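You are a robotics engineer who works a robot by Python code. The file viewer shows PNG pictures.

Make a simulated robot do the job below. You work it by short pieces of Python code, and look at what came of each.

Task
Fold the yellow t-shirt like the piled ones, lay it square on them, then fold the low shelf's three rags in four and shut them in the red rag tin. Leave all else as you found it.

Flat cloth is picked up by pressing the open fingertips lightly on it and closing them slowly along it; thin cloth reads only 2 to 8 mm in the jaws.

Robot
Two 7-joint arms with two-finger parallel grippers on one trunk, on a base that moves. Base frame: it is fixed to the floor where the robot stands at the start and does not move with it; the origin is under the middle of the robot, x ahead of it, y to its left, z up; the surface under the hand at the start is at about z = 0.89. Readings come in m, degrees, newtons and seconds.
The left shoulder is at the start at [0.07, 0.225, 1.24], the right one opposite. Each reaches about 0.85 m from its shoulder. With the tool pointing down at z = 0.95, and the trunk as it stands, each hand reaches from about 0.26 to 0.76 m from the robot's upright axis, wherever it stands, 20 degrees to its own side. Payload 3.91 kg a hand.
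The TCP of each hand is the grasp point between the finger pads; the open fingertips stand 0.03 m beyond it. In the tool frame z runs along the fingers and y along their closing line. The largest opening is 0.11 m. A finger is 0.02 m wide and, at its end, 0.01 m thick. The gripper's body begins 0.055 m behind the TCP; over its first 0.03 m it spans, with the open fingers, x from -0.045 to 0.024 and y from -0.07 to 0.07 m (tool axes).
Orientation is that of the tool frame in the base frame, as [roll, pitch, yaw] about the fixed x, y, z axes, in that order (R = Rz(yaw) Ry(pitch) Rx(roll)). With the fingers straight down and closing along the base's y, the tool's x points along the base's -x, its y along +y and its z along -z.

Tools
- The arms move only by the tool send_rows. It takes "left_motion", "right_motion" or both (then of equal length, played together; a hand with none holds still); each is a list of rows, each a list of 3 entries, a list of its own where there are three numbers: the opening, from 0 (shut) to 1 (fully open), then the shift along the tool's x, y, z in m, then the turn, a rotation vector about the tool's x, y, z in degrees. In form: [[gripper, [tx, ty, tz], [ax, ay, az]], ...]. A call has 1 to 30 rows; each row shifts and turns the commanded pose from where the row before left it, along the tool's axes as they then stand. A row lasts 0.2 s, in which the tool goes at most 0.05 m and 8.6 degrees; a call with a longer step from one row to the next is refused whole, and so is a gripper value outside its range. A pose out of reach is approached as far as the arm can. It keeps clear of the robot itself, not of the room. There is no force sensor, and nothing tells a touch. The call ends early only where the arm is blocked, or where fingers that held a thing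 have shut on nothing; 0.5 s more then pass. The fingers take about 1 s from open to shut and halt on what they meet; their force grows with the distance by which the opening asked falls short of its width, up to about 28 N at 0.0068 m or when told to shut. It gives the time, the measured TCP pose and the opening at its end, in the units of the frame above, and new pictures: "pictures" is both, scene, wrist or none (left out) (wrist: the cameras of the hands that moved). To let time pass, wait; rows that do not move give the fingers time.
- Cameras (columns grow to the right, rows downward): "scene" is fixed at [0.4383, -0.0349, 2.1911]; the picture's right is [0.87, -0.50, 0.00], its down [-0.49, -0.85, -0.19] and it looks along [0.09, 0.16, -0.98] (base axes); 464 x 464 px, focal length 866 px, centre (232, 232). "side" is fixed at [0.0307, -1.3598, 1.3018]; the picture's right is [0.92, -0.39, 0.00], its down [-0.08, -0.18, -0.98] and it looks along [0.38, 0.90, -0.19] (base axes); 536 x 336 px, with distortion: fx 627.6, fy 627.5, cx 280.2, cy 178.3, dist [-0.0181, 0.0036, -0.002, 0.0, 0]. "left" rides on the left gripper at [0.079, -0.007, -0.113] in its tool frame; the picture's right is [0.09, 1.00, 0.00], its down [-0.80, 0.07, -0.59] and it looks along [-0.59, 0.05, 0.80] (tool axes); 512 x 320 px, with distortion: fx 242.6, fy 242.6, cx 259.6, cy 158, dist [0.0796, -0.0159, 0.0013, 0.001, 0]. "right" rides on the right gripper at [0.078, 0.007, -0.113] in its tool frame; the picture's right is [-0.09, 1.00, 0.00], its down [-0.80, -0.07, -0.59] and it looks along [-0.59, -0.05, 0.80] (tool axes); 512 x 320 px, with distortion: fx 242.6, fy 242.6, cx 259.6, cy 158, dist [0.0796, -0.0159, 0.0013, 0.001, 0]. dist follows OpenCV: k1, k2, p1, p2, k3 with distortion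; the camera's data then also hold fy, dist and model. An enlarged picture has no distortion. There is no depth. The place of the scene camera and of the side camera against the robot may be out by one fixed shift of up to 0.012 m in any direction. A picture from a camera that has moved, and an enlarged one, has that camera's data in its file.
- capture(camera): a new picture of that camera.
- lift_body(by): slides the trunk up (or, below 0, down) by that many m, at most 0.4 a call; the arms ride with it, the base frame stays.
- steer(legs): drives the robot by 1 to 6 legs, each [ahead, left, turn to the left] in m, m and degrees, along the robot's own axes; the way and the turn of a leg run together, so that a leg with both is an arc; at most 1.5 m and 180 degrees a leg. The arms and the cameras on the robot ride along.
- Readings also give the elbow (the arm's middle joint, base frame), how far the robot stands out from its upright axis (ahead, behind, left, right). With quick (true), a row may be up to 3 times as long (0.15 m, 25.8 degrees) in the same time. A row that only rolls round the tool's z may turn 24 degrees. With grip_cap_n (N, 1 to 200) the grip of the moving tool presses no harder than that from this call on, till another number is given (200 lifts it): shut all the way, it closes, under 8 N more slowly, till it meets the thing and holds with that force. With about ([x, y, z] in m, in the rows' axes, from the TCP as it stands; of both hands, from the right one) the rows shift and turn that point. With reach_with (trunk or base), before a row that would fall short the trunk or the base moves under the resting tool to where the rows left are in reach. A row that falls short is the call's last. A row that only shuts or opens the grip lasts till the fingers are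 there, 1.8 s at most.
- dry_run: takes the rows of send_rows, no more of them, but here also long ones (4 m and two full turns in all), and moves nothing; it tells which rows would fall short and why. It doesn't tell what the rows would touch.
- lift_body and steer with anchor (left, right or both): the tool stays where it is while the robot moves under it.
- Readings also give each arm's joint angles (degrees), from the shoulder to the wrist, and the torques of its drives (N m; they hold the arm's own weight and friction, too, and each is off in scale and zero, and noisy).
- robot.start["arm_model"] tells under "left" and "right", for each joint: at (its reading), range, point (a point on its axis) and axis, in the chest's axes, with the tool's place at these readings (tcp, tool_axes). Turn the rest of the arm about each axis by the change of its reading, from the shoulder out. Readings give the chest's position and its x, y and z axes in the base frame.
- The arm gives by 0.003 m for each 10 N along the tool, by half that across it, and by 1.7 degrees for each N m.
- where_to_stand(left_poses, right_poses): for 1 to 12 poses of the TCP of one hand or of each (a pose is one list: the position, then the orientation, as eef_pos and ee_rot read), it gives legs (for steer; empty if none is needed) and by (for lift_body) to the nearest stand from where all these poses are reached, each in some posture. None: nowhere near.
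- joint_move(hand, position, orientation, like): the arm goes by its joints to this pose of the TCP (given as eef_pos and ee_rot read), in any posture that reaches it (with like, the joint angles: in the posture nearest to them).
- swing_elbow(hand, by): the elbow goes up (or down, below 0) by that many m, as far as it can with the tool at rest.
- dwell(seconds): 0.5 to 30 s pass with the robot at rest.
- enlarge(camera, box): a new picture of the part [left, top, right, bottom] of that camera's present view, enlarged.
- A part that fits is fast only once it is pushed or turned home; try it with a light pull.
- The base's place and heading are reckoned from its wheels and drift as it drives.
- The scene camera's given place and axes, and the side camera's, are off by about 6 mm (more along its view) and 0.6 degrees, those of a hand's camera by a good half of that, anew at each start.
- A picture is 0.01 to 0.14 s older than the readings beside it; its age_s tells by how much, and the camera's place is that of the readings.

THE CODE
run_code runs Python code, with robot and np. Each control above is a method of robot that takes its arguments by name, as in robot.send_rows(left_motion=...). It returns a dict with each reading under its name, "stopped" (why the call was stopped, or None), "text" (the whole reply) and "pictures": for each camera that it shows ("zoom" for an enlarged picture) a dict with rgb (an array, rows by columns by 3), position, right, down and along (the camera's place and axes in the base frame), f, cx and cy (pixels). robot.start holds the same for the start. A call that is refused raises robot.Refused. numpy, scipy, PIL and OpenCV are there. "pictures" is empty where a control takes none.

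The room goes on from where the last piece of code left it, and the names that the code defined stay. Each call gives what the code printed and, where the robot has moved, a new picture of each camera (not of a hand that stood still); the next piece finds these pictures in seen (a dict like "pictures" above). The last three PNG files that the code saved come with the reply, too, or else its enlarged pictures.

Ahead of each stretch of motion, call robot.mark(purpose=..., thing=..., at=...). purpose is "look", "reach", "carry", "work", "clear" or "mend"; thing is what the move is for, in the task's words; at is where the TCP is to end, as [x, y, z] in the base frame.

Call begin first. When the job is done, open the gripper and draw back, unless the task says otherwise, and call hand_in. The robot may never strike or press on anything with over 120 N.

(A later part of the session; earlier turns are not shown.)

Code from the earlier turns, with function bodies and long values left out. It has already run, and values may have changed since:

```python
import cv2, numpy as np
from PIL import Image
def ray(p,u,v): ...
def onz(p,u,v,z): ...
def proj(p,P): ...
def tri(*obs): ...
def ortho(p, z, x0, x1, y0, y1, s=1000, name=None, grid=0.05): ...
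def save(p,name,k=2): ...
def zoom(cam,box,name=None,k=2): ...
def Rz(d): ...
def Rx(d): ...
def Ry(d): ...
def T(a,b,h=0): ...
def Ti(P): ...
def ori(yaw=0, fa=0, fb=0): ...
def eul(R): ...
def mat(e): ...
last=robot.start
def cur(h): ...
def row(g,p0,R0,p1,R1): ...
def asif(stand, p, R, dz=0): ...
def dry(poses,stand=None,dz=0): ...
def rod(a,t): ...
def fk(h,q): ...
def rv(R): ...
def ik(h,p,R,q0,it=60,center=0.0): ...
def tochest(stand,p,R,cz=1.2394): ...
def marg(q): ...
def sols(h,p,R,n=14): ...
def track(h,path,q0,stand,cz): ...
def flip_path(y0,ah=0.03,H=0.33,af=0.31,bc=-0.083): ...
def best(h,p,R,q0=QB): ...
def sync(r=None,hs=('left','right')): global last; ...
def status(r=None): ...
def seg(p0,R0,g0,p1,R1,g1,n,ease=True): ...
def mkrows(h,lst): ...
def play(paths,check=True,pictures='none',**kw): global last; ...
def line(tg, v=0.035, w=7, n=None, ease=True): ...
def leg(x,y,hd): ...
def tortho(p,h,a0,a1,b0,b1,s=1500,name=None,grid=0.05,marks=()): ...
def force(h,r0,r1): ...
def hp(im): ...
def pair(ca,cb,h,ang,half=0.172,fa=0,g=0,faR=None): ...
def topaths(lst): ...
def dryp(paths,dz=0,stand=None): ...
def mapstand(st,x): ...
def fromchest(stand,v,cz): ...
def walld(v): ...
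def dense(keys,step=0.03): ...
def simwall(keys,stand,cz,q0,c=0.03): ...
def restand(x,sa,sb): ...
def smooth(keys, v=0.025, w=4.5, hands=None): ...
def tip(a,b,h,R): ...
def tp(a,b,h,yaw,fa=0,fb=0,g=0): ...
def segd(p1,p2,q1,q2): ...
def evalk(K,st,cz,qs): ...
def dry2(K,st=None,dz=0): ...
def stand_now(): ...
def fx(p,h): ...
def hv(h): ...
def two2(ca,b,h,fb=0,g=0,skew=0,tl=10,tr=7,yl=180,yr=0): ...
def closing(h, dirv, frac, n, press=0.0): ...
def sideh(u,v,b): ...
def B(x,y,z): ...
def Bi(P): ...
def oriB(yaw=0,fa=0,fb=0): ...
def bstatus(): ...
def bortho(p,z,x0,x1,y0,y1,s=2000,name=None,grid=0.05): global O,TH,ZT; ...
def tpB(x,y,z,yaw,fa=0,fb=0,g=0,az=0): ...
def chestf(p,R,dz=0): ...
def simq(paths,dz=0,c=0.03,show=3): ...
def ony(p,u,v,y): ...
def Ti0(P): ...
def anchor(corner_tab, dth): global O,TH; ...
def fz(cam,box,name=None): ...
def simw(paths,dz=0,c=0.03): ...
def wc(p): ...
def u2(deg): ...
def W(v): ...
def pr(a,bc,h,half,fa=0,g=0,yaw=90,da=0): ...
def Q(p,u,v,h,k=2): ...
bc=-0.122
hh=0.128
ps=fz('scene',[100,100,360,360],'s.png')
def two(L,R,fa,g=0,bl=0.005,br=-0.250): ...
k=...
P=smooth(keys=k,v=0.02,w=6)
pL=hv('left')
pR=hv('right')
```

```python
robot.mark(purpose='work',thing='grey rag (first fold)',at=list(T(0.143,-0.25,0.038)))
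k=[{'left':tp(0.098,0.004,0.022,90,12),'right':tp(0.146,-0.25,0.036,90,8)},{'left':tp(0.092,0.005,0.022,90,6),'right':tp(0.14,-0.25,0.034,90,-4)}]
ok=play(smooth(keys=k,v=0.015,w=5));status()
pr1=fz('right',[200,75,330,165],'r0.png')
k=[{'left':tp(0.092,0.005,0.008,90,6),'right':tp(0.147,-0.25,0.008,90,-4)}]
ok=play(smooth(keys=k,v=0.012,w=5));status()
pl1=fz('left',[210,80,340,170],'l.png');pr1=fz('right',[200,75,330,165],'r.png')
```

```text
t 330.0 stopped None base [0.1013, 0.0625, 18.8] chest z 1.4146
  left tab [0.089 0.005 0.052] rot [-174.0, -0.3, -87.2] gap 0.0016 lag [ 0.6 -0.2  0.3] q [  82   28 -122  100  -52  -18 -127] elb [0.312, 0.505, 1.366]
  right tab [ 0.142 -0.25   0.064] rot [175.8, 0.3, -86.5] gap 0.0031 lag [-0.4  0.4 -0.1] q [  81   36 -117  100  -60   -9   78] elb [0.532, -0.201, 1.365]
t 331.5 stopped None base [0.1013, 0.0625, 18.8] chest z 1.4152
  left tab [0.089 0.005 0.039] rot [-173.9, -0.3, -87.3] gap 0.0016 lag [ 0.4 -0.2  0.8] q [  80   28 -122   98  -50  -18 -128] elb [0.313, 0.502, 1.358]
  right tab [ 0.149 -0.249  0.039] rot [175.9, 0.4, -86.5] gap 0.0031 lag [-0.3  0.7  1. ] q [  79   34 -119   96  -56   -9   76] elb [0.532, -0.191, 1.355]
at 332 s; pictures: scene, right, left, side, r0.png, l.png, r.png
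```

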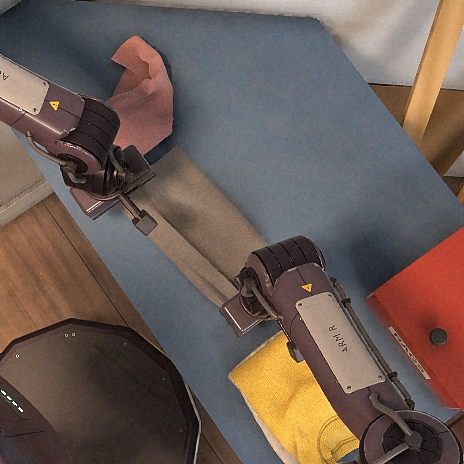

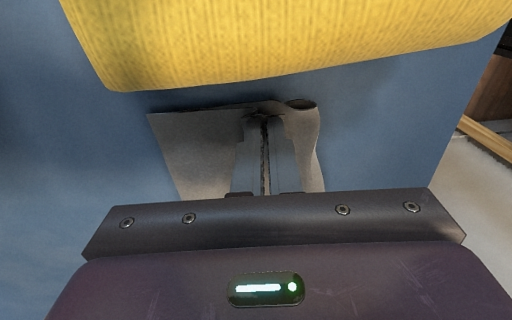

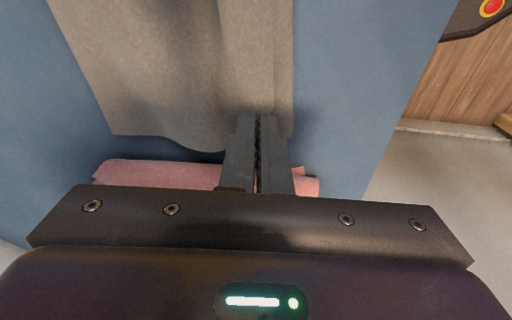

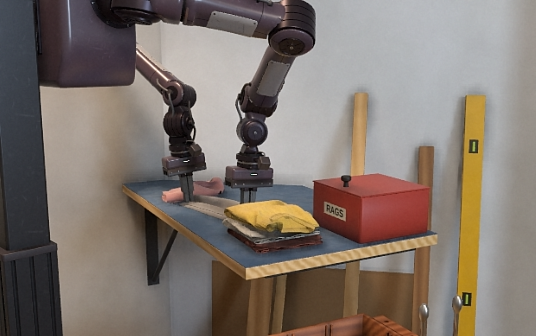

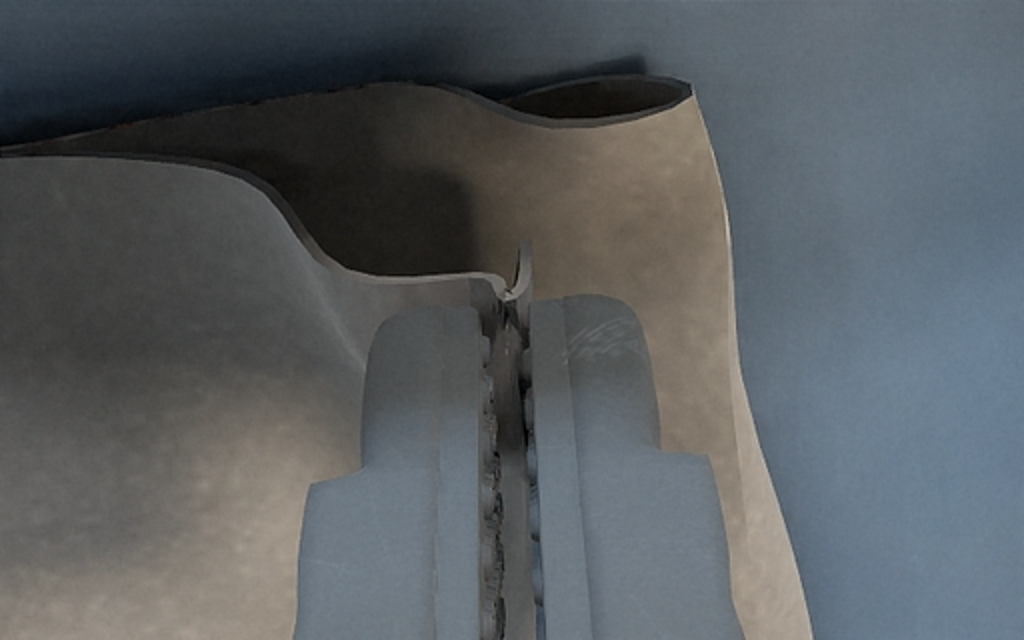

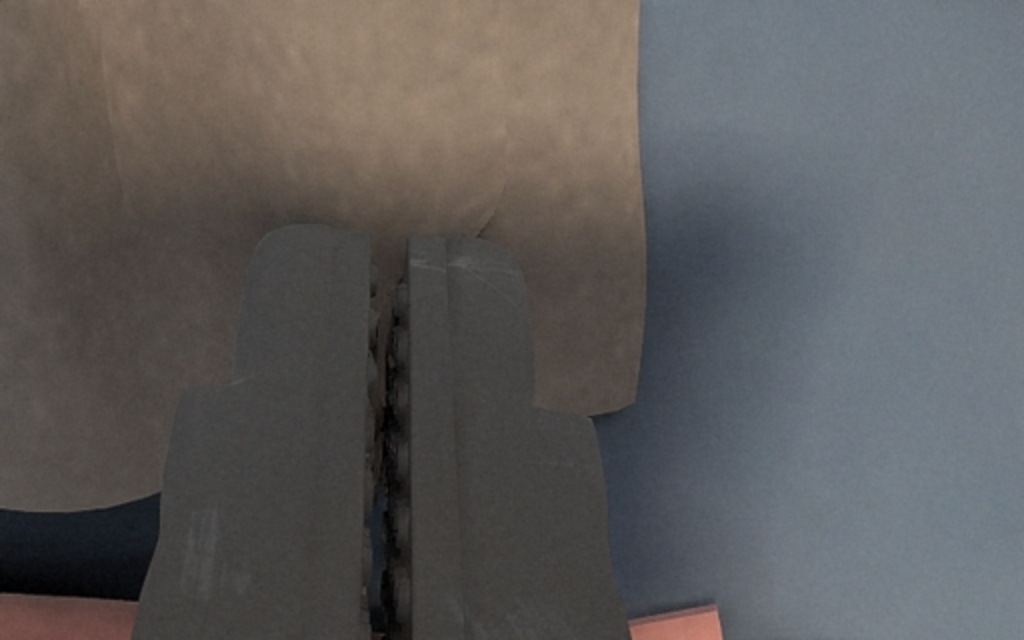

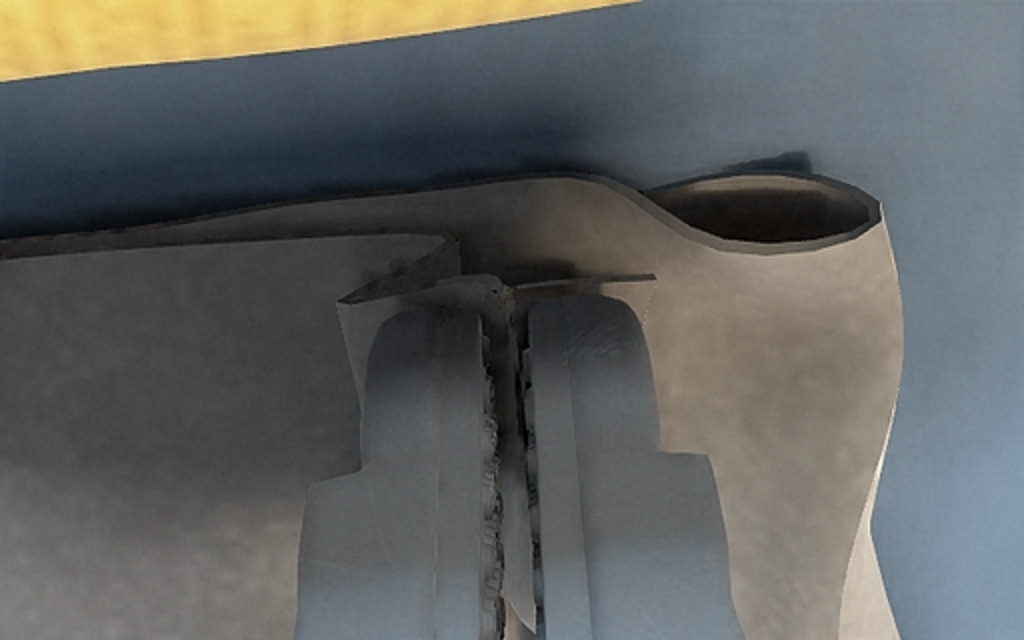

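```python
k=[{'left':tp(0.090,0.005,0.007,90,5),'right':tp(0.133,-0.25,0.011,90,-2)},
   {'left':tp(0.079,0.005,0.007,90,3,0,0.22),'right':tp(0.117,-0.25,0.010,90,0,0,0.3)}]
ok=play(smooth(keys=k,v=0.008,w=5));status()
pr1=fz('right',[200,75,330,165],'r0.png')
robot.mark(purpose='clear',thing='grey rag',at=list(T(0.16,-0.245,0.11)))
k=[{'left':tp(0.079,0.006,0.04,90,3,0,0.3),'right':tp(0.117,-0.25,0.04,90,0,0,0.33)},
   {'left':tp(0.09,0.06,0.11,90,3,0,0.35),'right':tp(0.14,-0.24,0.075,130,0,-3,0.33)},
   {'left':tp(0.10,0.15,0.15,90,3,0,0.35),'right':tp(0.165,-0.235,0.075,180,0,-6,0.33)}]
P=smooth(keys=k,v=0.025,w=7.5);simw(P)
ok=play(P);status()
ps=fz('scene',[100,100,360,360],'s.png')
save(hv('right'),'r.png',2)
```

```text
t 333.3 stopped None base [0.1013, 0.0625, 18.8] chest z 1.4152
  left tab [0.078 0.006 0.037] rot [-177.0, 0.1, -86.9] gap 0.0238 lag [0.1 0.7 0. ] q [  80   27 -122   98  -52  -16 -127] elb [0.315, 0.5, 1.357]
  right tab [ 0.117 -0.251  0.04 ] rot [-180.0, 0.2, -86.5] gap 0.0331 lag [-0.2 -0.7 -0.2] q [  78   35 -120  104  -56  -18   81] elb [0.5289, -0.199, 1.351]
left err 0.000 marg 19 elbow-wall 0.086 wrist-wall 0.206 cam-wall 0.280 [ 101.   51. -120.  105.  -65.   -1. -143.]
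right err 0.000 marg 20 elbow-wall 0.616 wrist-wall 0.435 cam-wall 0.378 [  94.   24. -127.   99.  -61.   -2.   -1.]
t 337.3 stopped None base [0.1013, 0.0625, 18.8] chest z 1.4155
  left tab [0.099 0.151 0.18 ] rot [-177.1, -0.1, -87.0] gap 0.0378 lag [0.7 0.6 0.5] q [ 102   51 -121  106  -65   -1 -142] elb [0.218, 0.573, 1.448]
  right tab [ 0.165 -0.231  0.105] rot [173.9, 0.0, 3.5] gap 0.0363 lag [-0.1  1.  -0.2] q [  93   25 -125  100  -62   -3   -1] elb [0.545, -0.145, 1.419]
at 337 s; pictures: scene, right, left, side, r0.png, s.png, r.png
```

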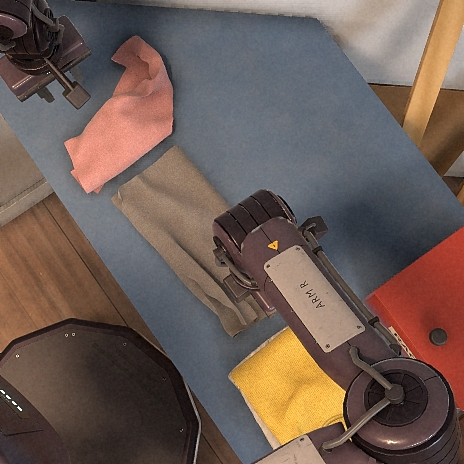

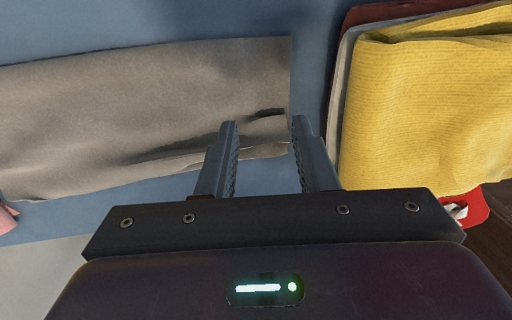

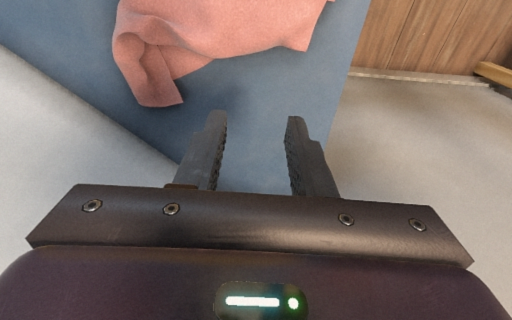

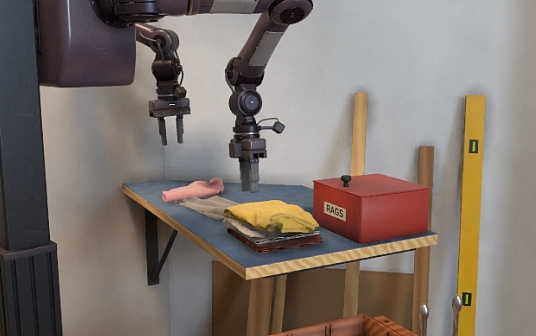

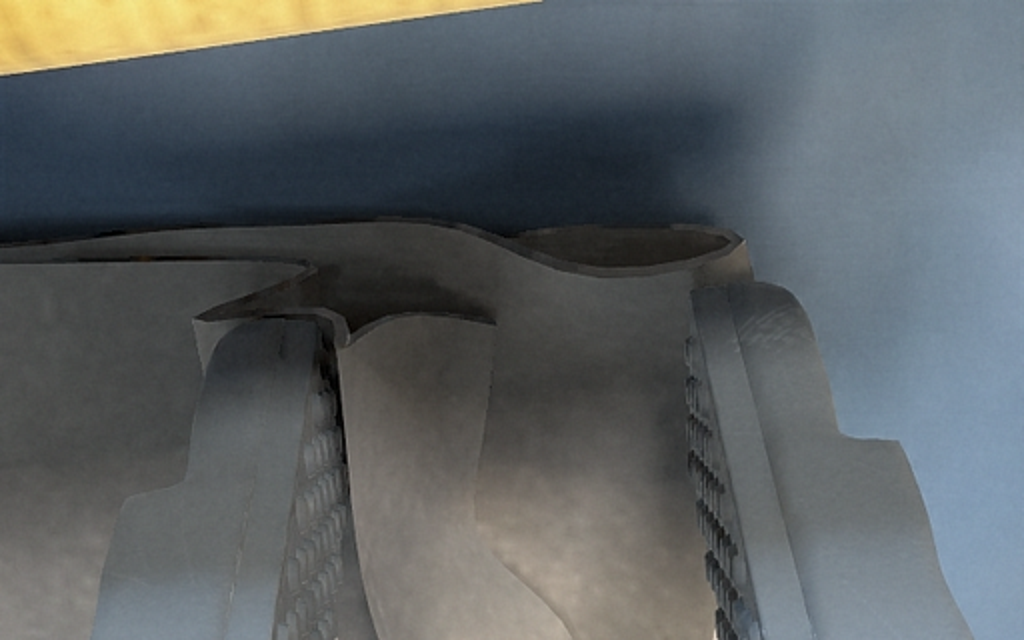

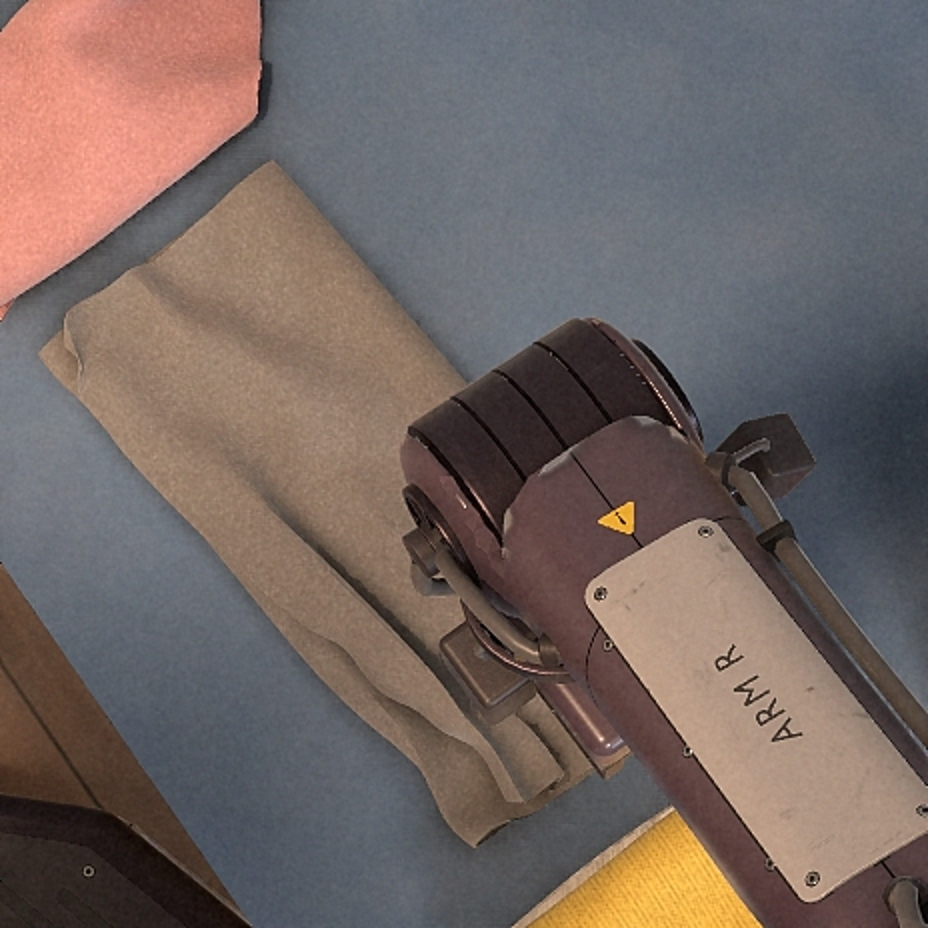

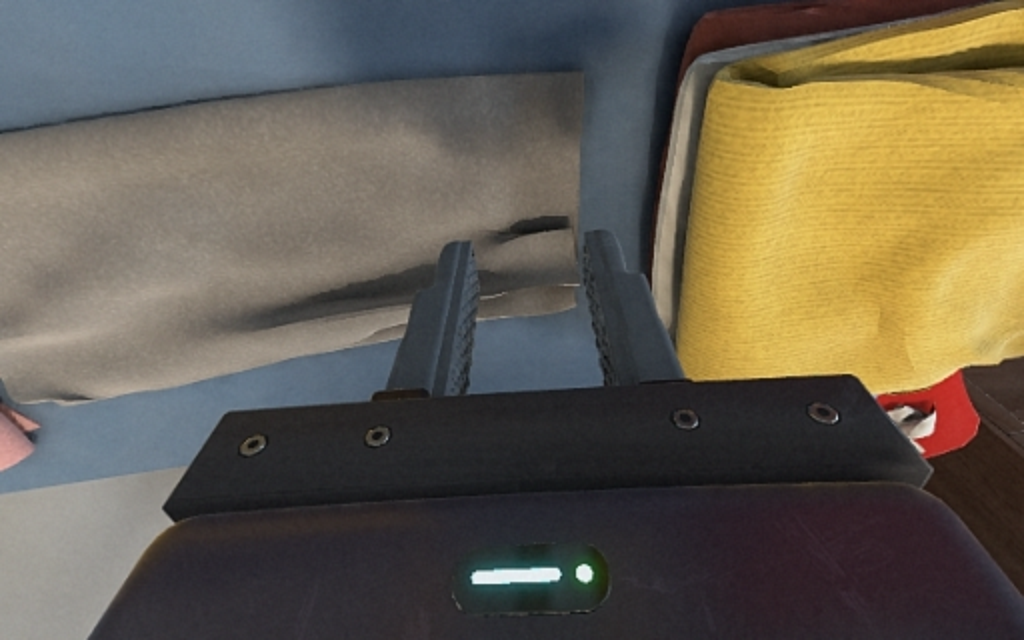

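```python
print('elbow wall',walld(Ti(np.array(last['left_elbow']))) if 'left_elbow' in last else [k for k in last.keys()])
pR=hv('right')
a=tortho(pR,0.004,0.03,0.27,-0.32,0.06,2400);b=tortho(ps,0.004,0.03,0.27,-0.32,0.06,2400)
Image.fromarray(np.vstack([a,b])).save('o.png')
pr1=fz('right',[170,20,340,170],'r.png')
```

```text
elbow wall 0.08465693739123359
at 337 s; pictures: o.png, r.png
```

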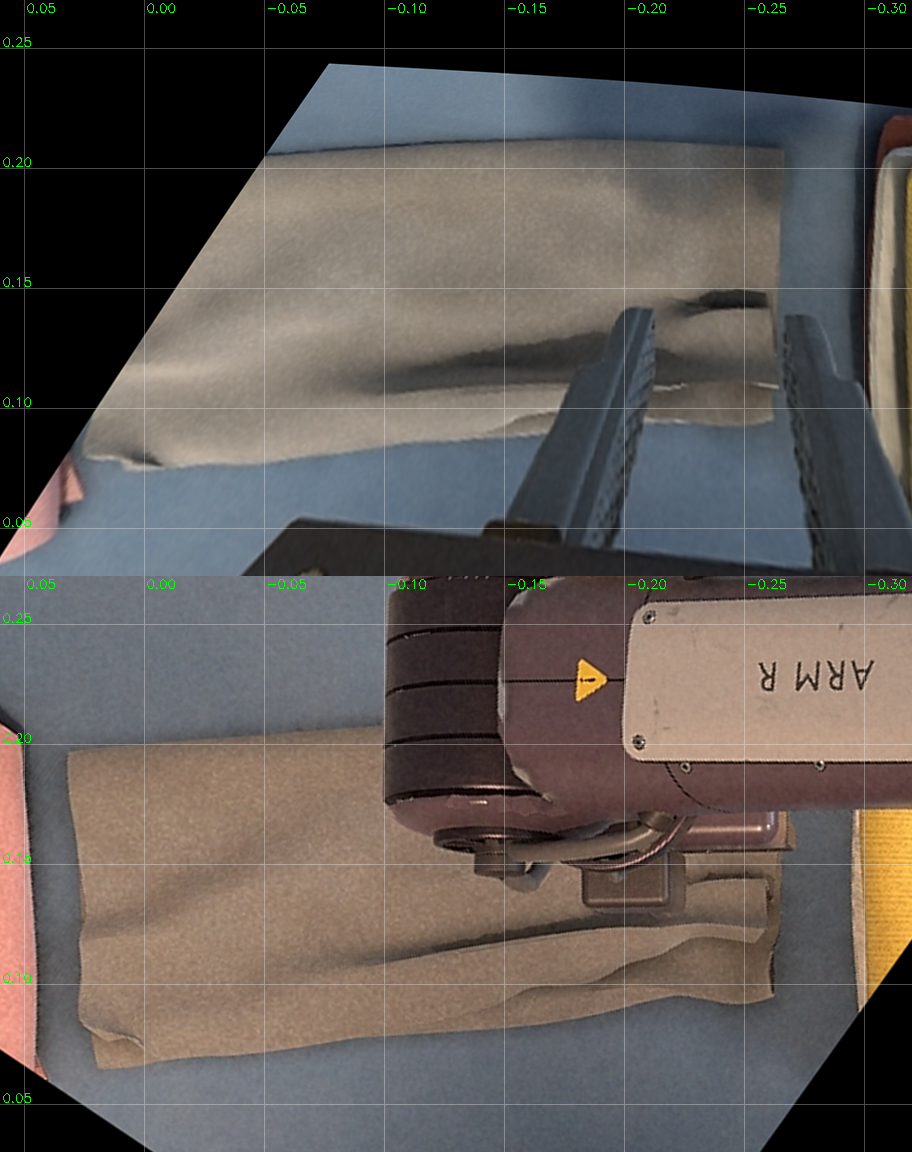

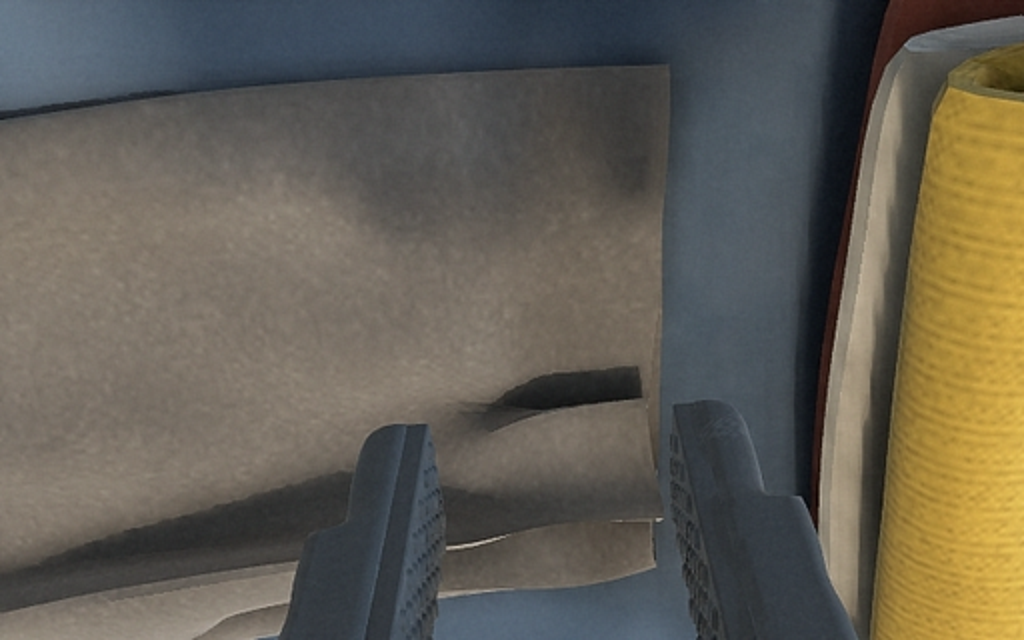

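```python
robot.mark(purpose='reach',thing='grey rag short end',at=list(T(0.164,-0.243,0.03)))
g=0.29
k=[{'right':tp(0.164,-0.242,0.035,180,0,0,g)},{'right':tp(0.164,-0.243,0.014,180,0,0,g)}]
ok=play(smooth(k,v=0.018));status()
zoom('side',[190,150,330,250],'d.png')
pr1=fz('right',[170,20,400,200],'r.png')
```

```text
t 338.7 stopped None base [0.1013, 0.0625, 18.8] chest z 1.4154
  left tab [0.099 0.151 0.181] rot [-177.1, -0.1, -87.0] gap 0.0378 lag [0.9 0.6 0.6] q [ 102   51 -121  106  -65   -1 -142] elb [0.218, 0.573, 1.447]
  right tab [ 0.164 -0.242  0.044] rot [179.6, -0.1, 3.6] gap 0.0331 lag [-0.1  0.5 -0.2] q [  82   31 -123   96  -54  -10  -11] elb [0.538, -0.176, 1.37]
at 339 s; pictures: scene, right, side, d.png, r.png
```

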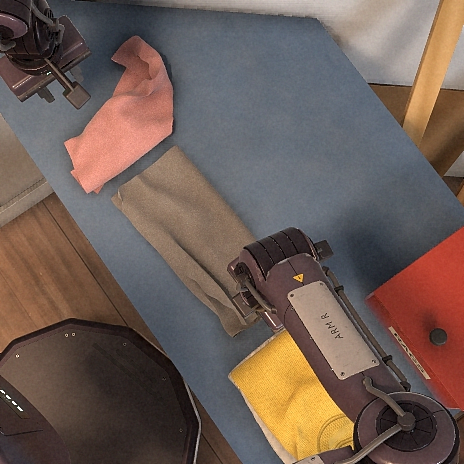

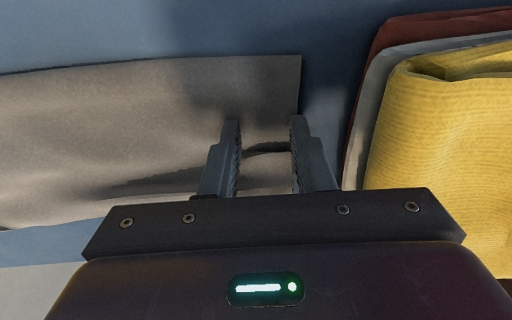

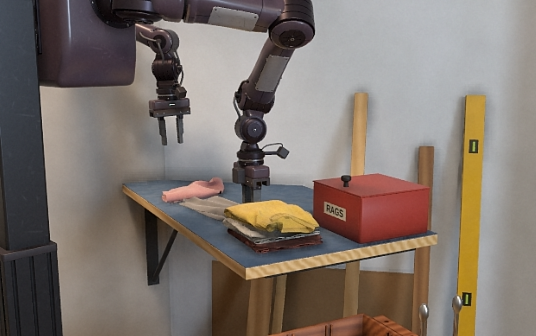

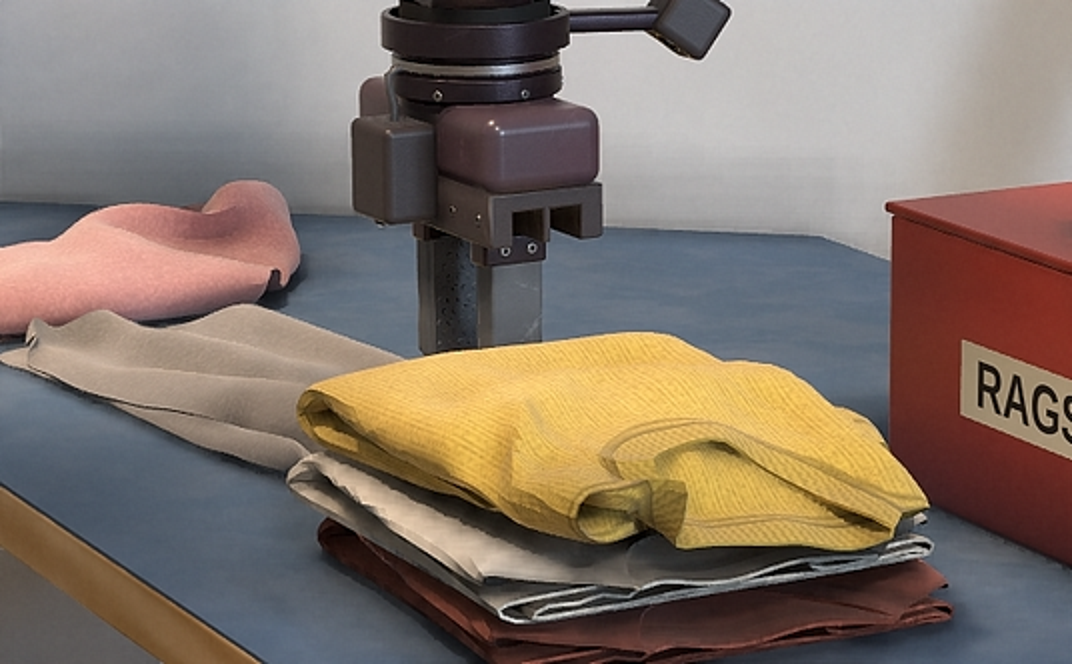

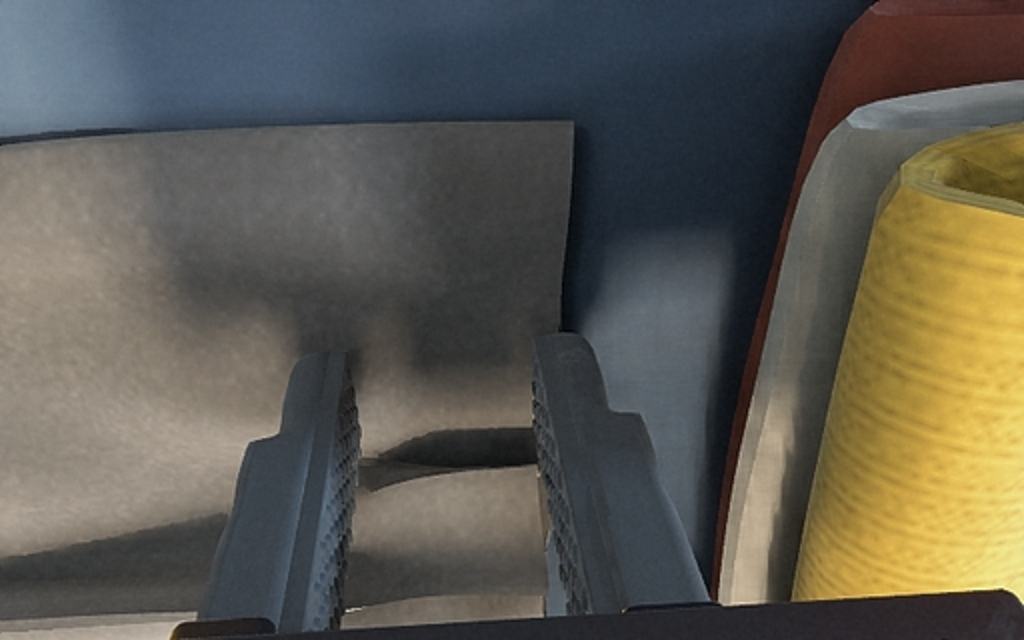

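```python
ok=play(smooth([{'right':tp(0.164,-0.2405,-0.0005,180,0,0,g)}],v=0.01));status()
BVn=T(0,1,0)-T(0,0,0)
ok=play({'right':closing('right',BVn,0.7,7)});status()
pr1=fz('right',[170,20,400,200],'r0.png')
gap=last['right_opening'] if 'right_opening' in last else None
print([k for k in last.keys()])
```

```text
t 340.0 stopped None base [0.1013, 0.0625, 18.8] chest z 1.4154
  left tab [0.099 0.15  0.18 ] rot [-177.0, -0.1, -87.0] gap 0.0378 lag [0.2 0.5 0.5] q [ 102   51 -121  106  -65   -1 -142] elb [0.218, 0.573, 1.447]
  right tab [ 0.164 -0.24   0.032] rot [179.9, -0.1, 3.5] gap 0.0316 lag [-0.3  0.8  2.8] q [  81   30 -124   94  -52  -10  -12] elb [0.537, -0.171, 1.362]
t 341.9 stopped None base [0.1013, 0.0625, 18.8] chest z 1.4154
  left tab [0.099 0.15  0.181] rot [-177.1, -0.1, -87.0] gap 0.0378 lag [0.6 0.2 0.7] q [ 102   51 -121  106  -65   -1 -142] elb [0.218, 0.573, 1.447]
  right tab [ 0.164 -0.231  0.032] rot [179.7, 0.2, 3.6] gap 0.007 lag [-0.1  0.3  2.8] q [  80   28 -123   92  -53  -10  -12] elb [0.538, -0.162, 1.36]
['stopped', 'text', 't', 'left_eef_pos', 'left_ee_rot', 'left_finger_gap', 'left_joint angles', 'left_joint torques', 'left_elbow', 'right_eef_pos', 'right_ee_rot', 'right_finger_gap', 'right_joint angles', 'right_joint torques', 'right_elbow', "right joints allow a turn about the tool's z of", 'trunk travel left (down, up)', 'robot x, y, heading', 'stands out', 'chest position', 'chest axes', 'pictures']
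at 342 s; pictures: scene, right, side, r0.png
```

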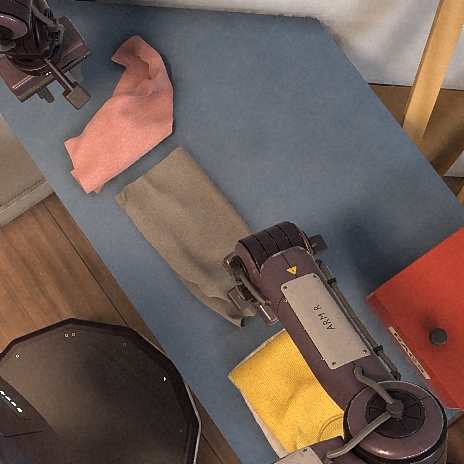

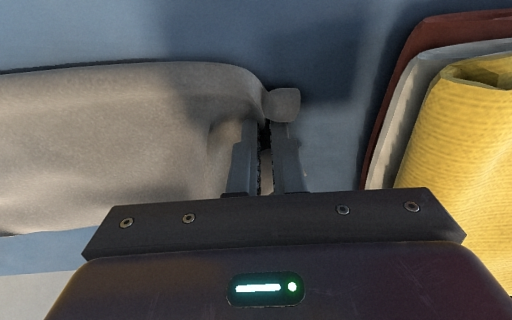

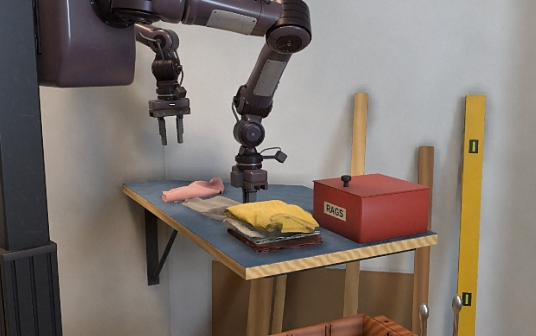

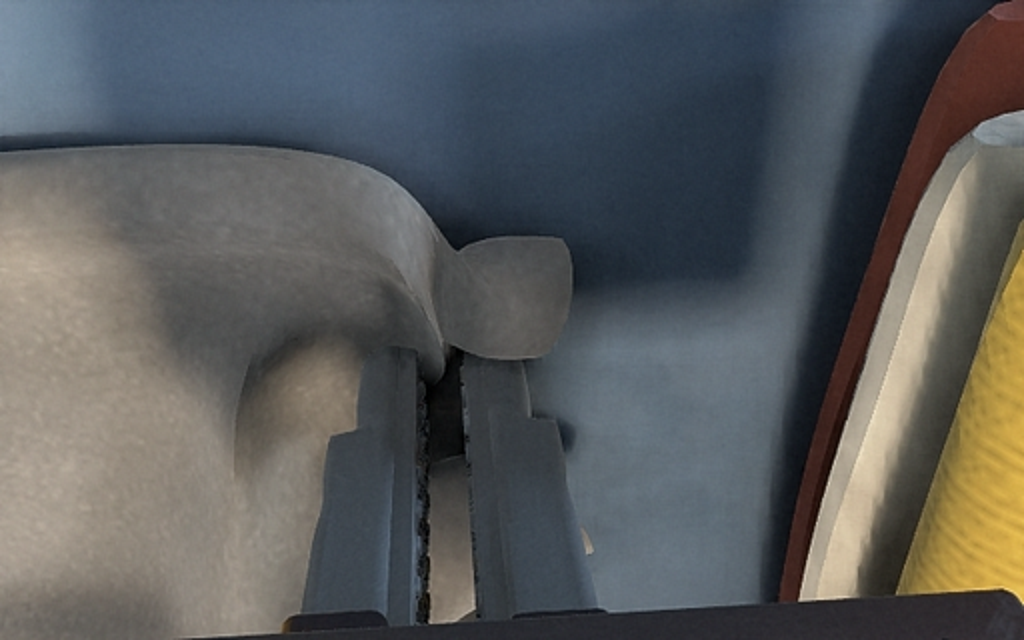

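```python
robot.mark(purpose='work',thing='grey rag (second fold)',at=list(T(0.158,-0.13,0.145)))
k=[{'right':tp(0.164,-0.226,0.035,180)},{'right':tp(0.162,-0.19,0.09,180)},{'right':tp(0.158,-0.13,0.115,180)}]
ok=play(smooth(k,v=0.02));status()
zoom('side',[160,140,300,240],'d.png')
pr1=fz('right',[130,20,400,200],'r.png')
ps=fz('scene',[100,100,360,360],'s.png')
```

```text
t 344.5 stopped None base [0.1013, 0.0625, 18.8] chest z 1.4183
  left tab [0.099 0.15  0.181] rot [-177.1, -0.1, -87.0] gap 0.0378 lag [0.7 0.4 0.6] q [ 100   51 -119  106  -65   -1 -143] elb [0.217, 0.574, 1.445]
  right tab [ 0.157 -0.129  0.144] rot [-179.9, 0.1, 3.6] gap 0.0023 lag [-1.   0.7 -0.5] q [  90   17 -112   94  -68   -2    2] elb [0.544, -0.1, 1.408]
at 345 s; pictures: scene, right, side, d.png, r.png, s.png
```

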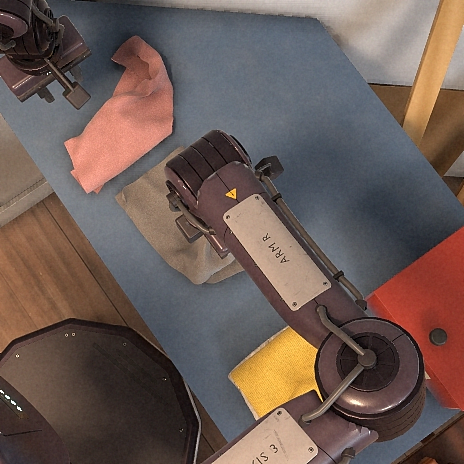

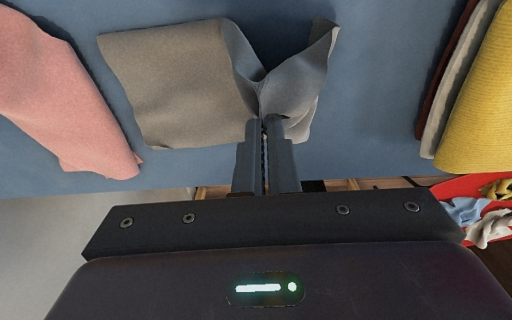

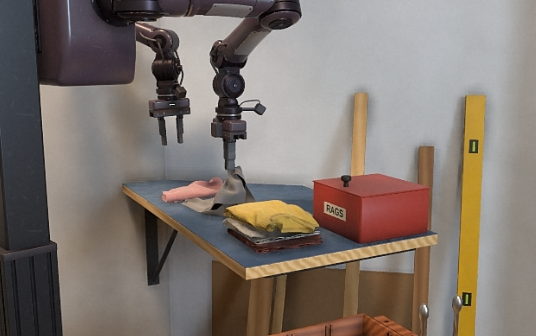

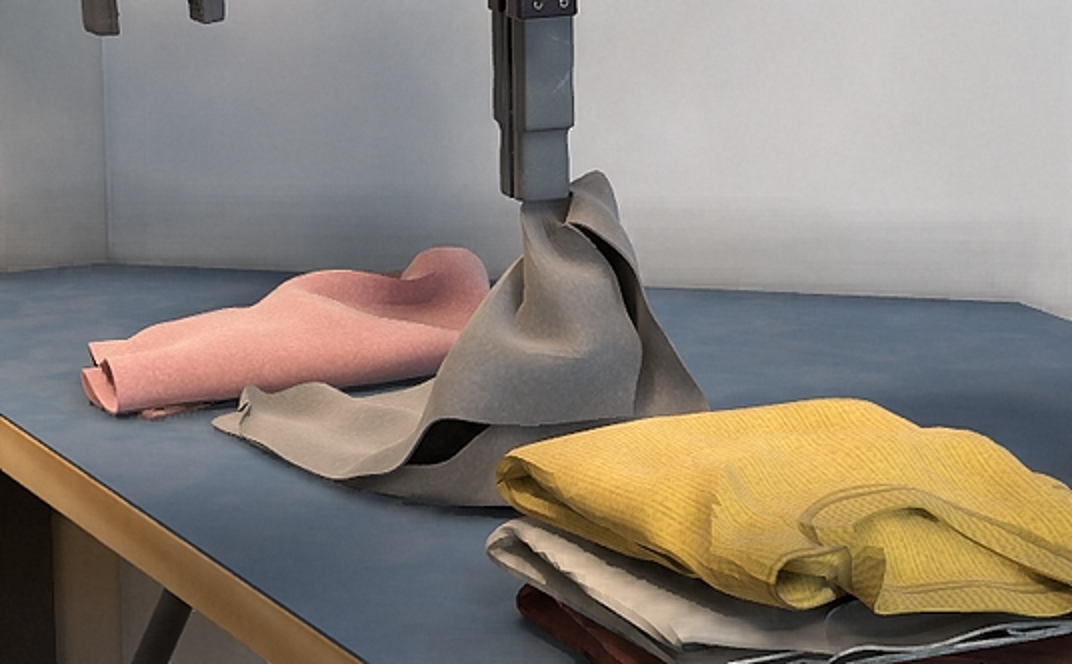

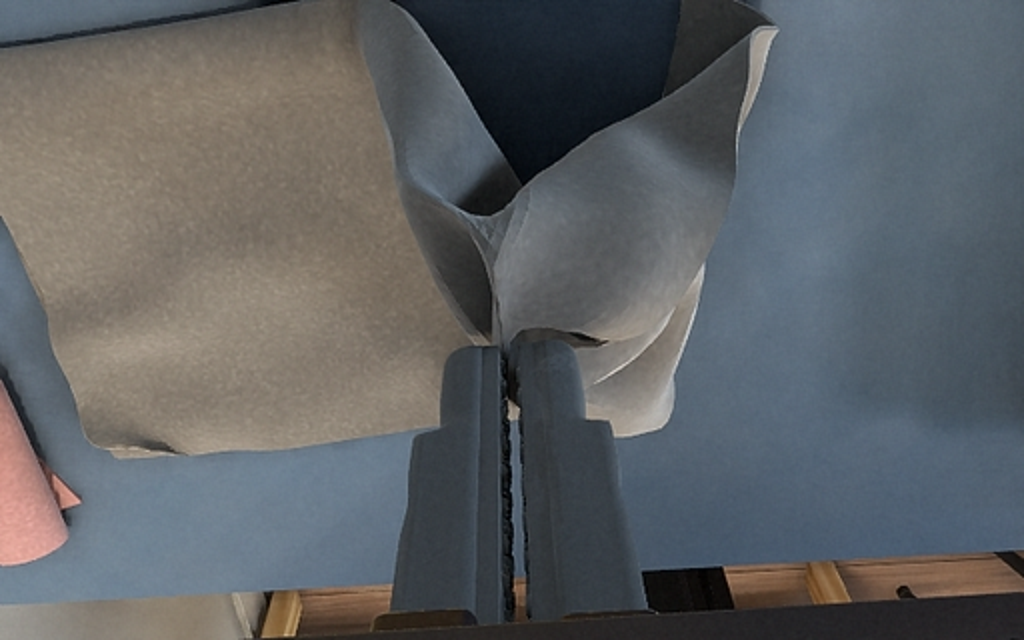

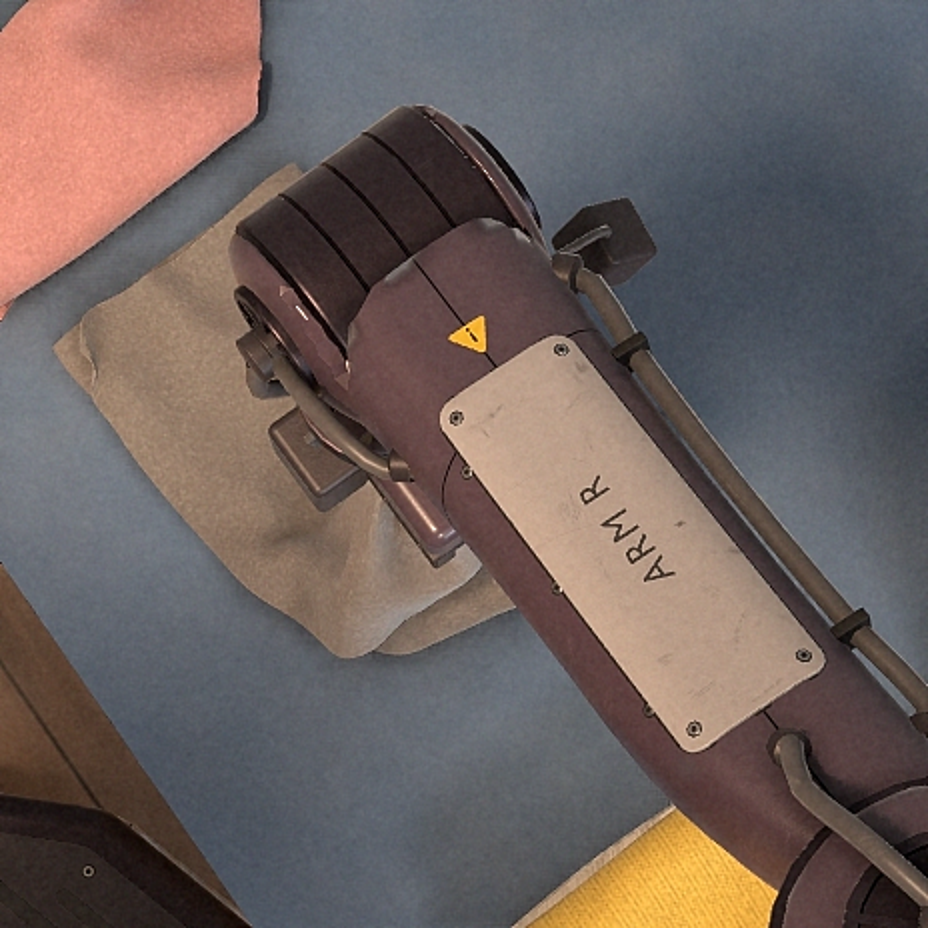

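```python
robot.mark(purpose='mend',thing='grey rag (lay back)',at=list(T(0.165,-0.24,0.045)))
k=[{'right':tp(0.163,-0.185,0.098,180)},{'right':tp(0.167,-0.228,0.055,180)},{'right':tp(0.172,-0.243,0.014,180)}]
ok=play(smooth(k,v=0.02));status()
zoom('side',[160,140,300,240],'d.png')
pr1=fz('right',[130,20,400,200],'r.png')
ps=fz('scene',[100,100,360,360],'s.png')
```

```text
t 346.9 stopped None base [0.1013, 0.0625, 18.8] chest z 1.4129
  left tab [0.099 0.15  0.181] rot [-177.1, -0.1, -87.0] gap 0.0378 lag [0.9 0.2 0.6] q [ 102   51 -121  106  -65    0 -142] elb [0.217, 0.573, 1.446]
  right tab [ 0.171 -0.243  0.044] rot [-179.9, 0.1, 3.7] gap 0.0023 lag [-0.8 -0.1 -0.2] q [  82   32 -122   95  -54   -9  -13] elb [0.537, -0.179, 1.368]
at 347 s; pictures: scene, right, side, d.png, r.png, s.png
```

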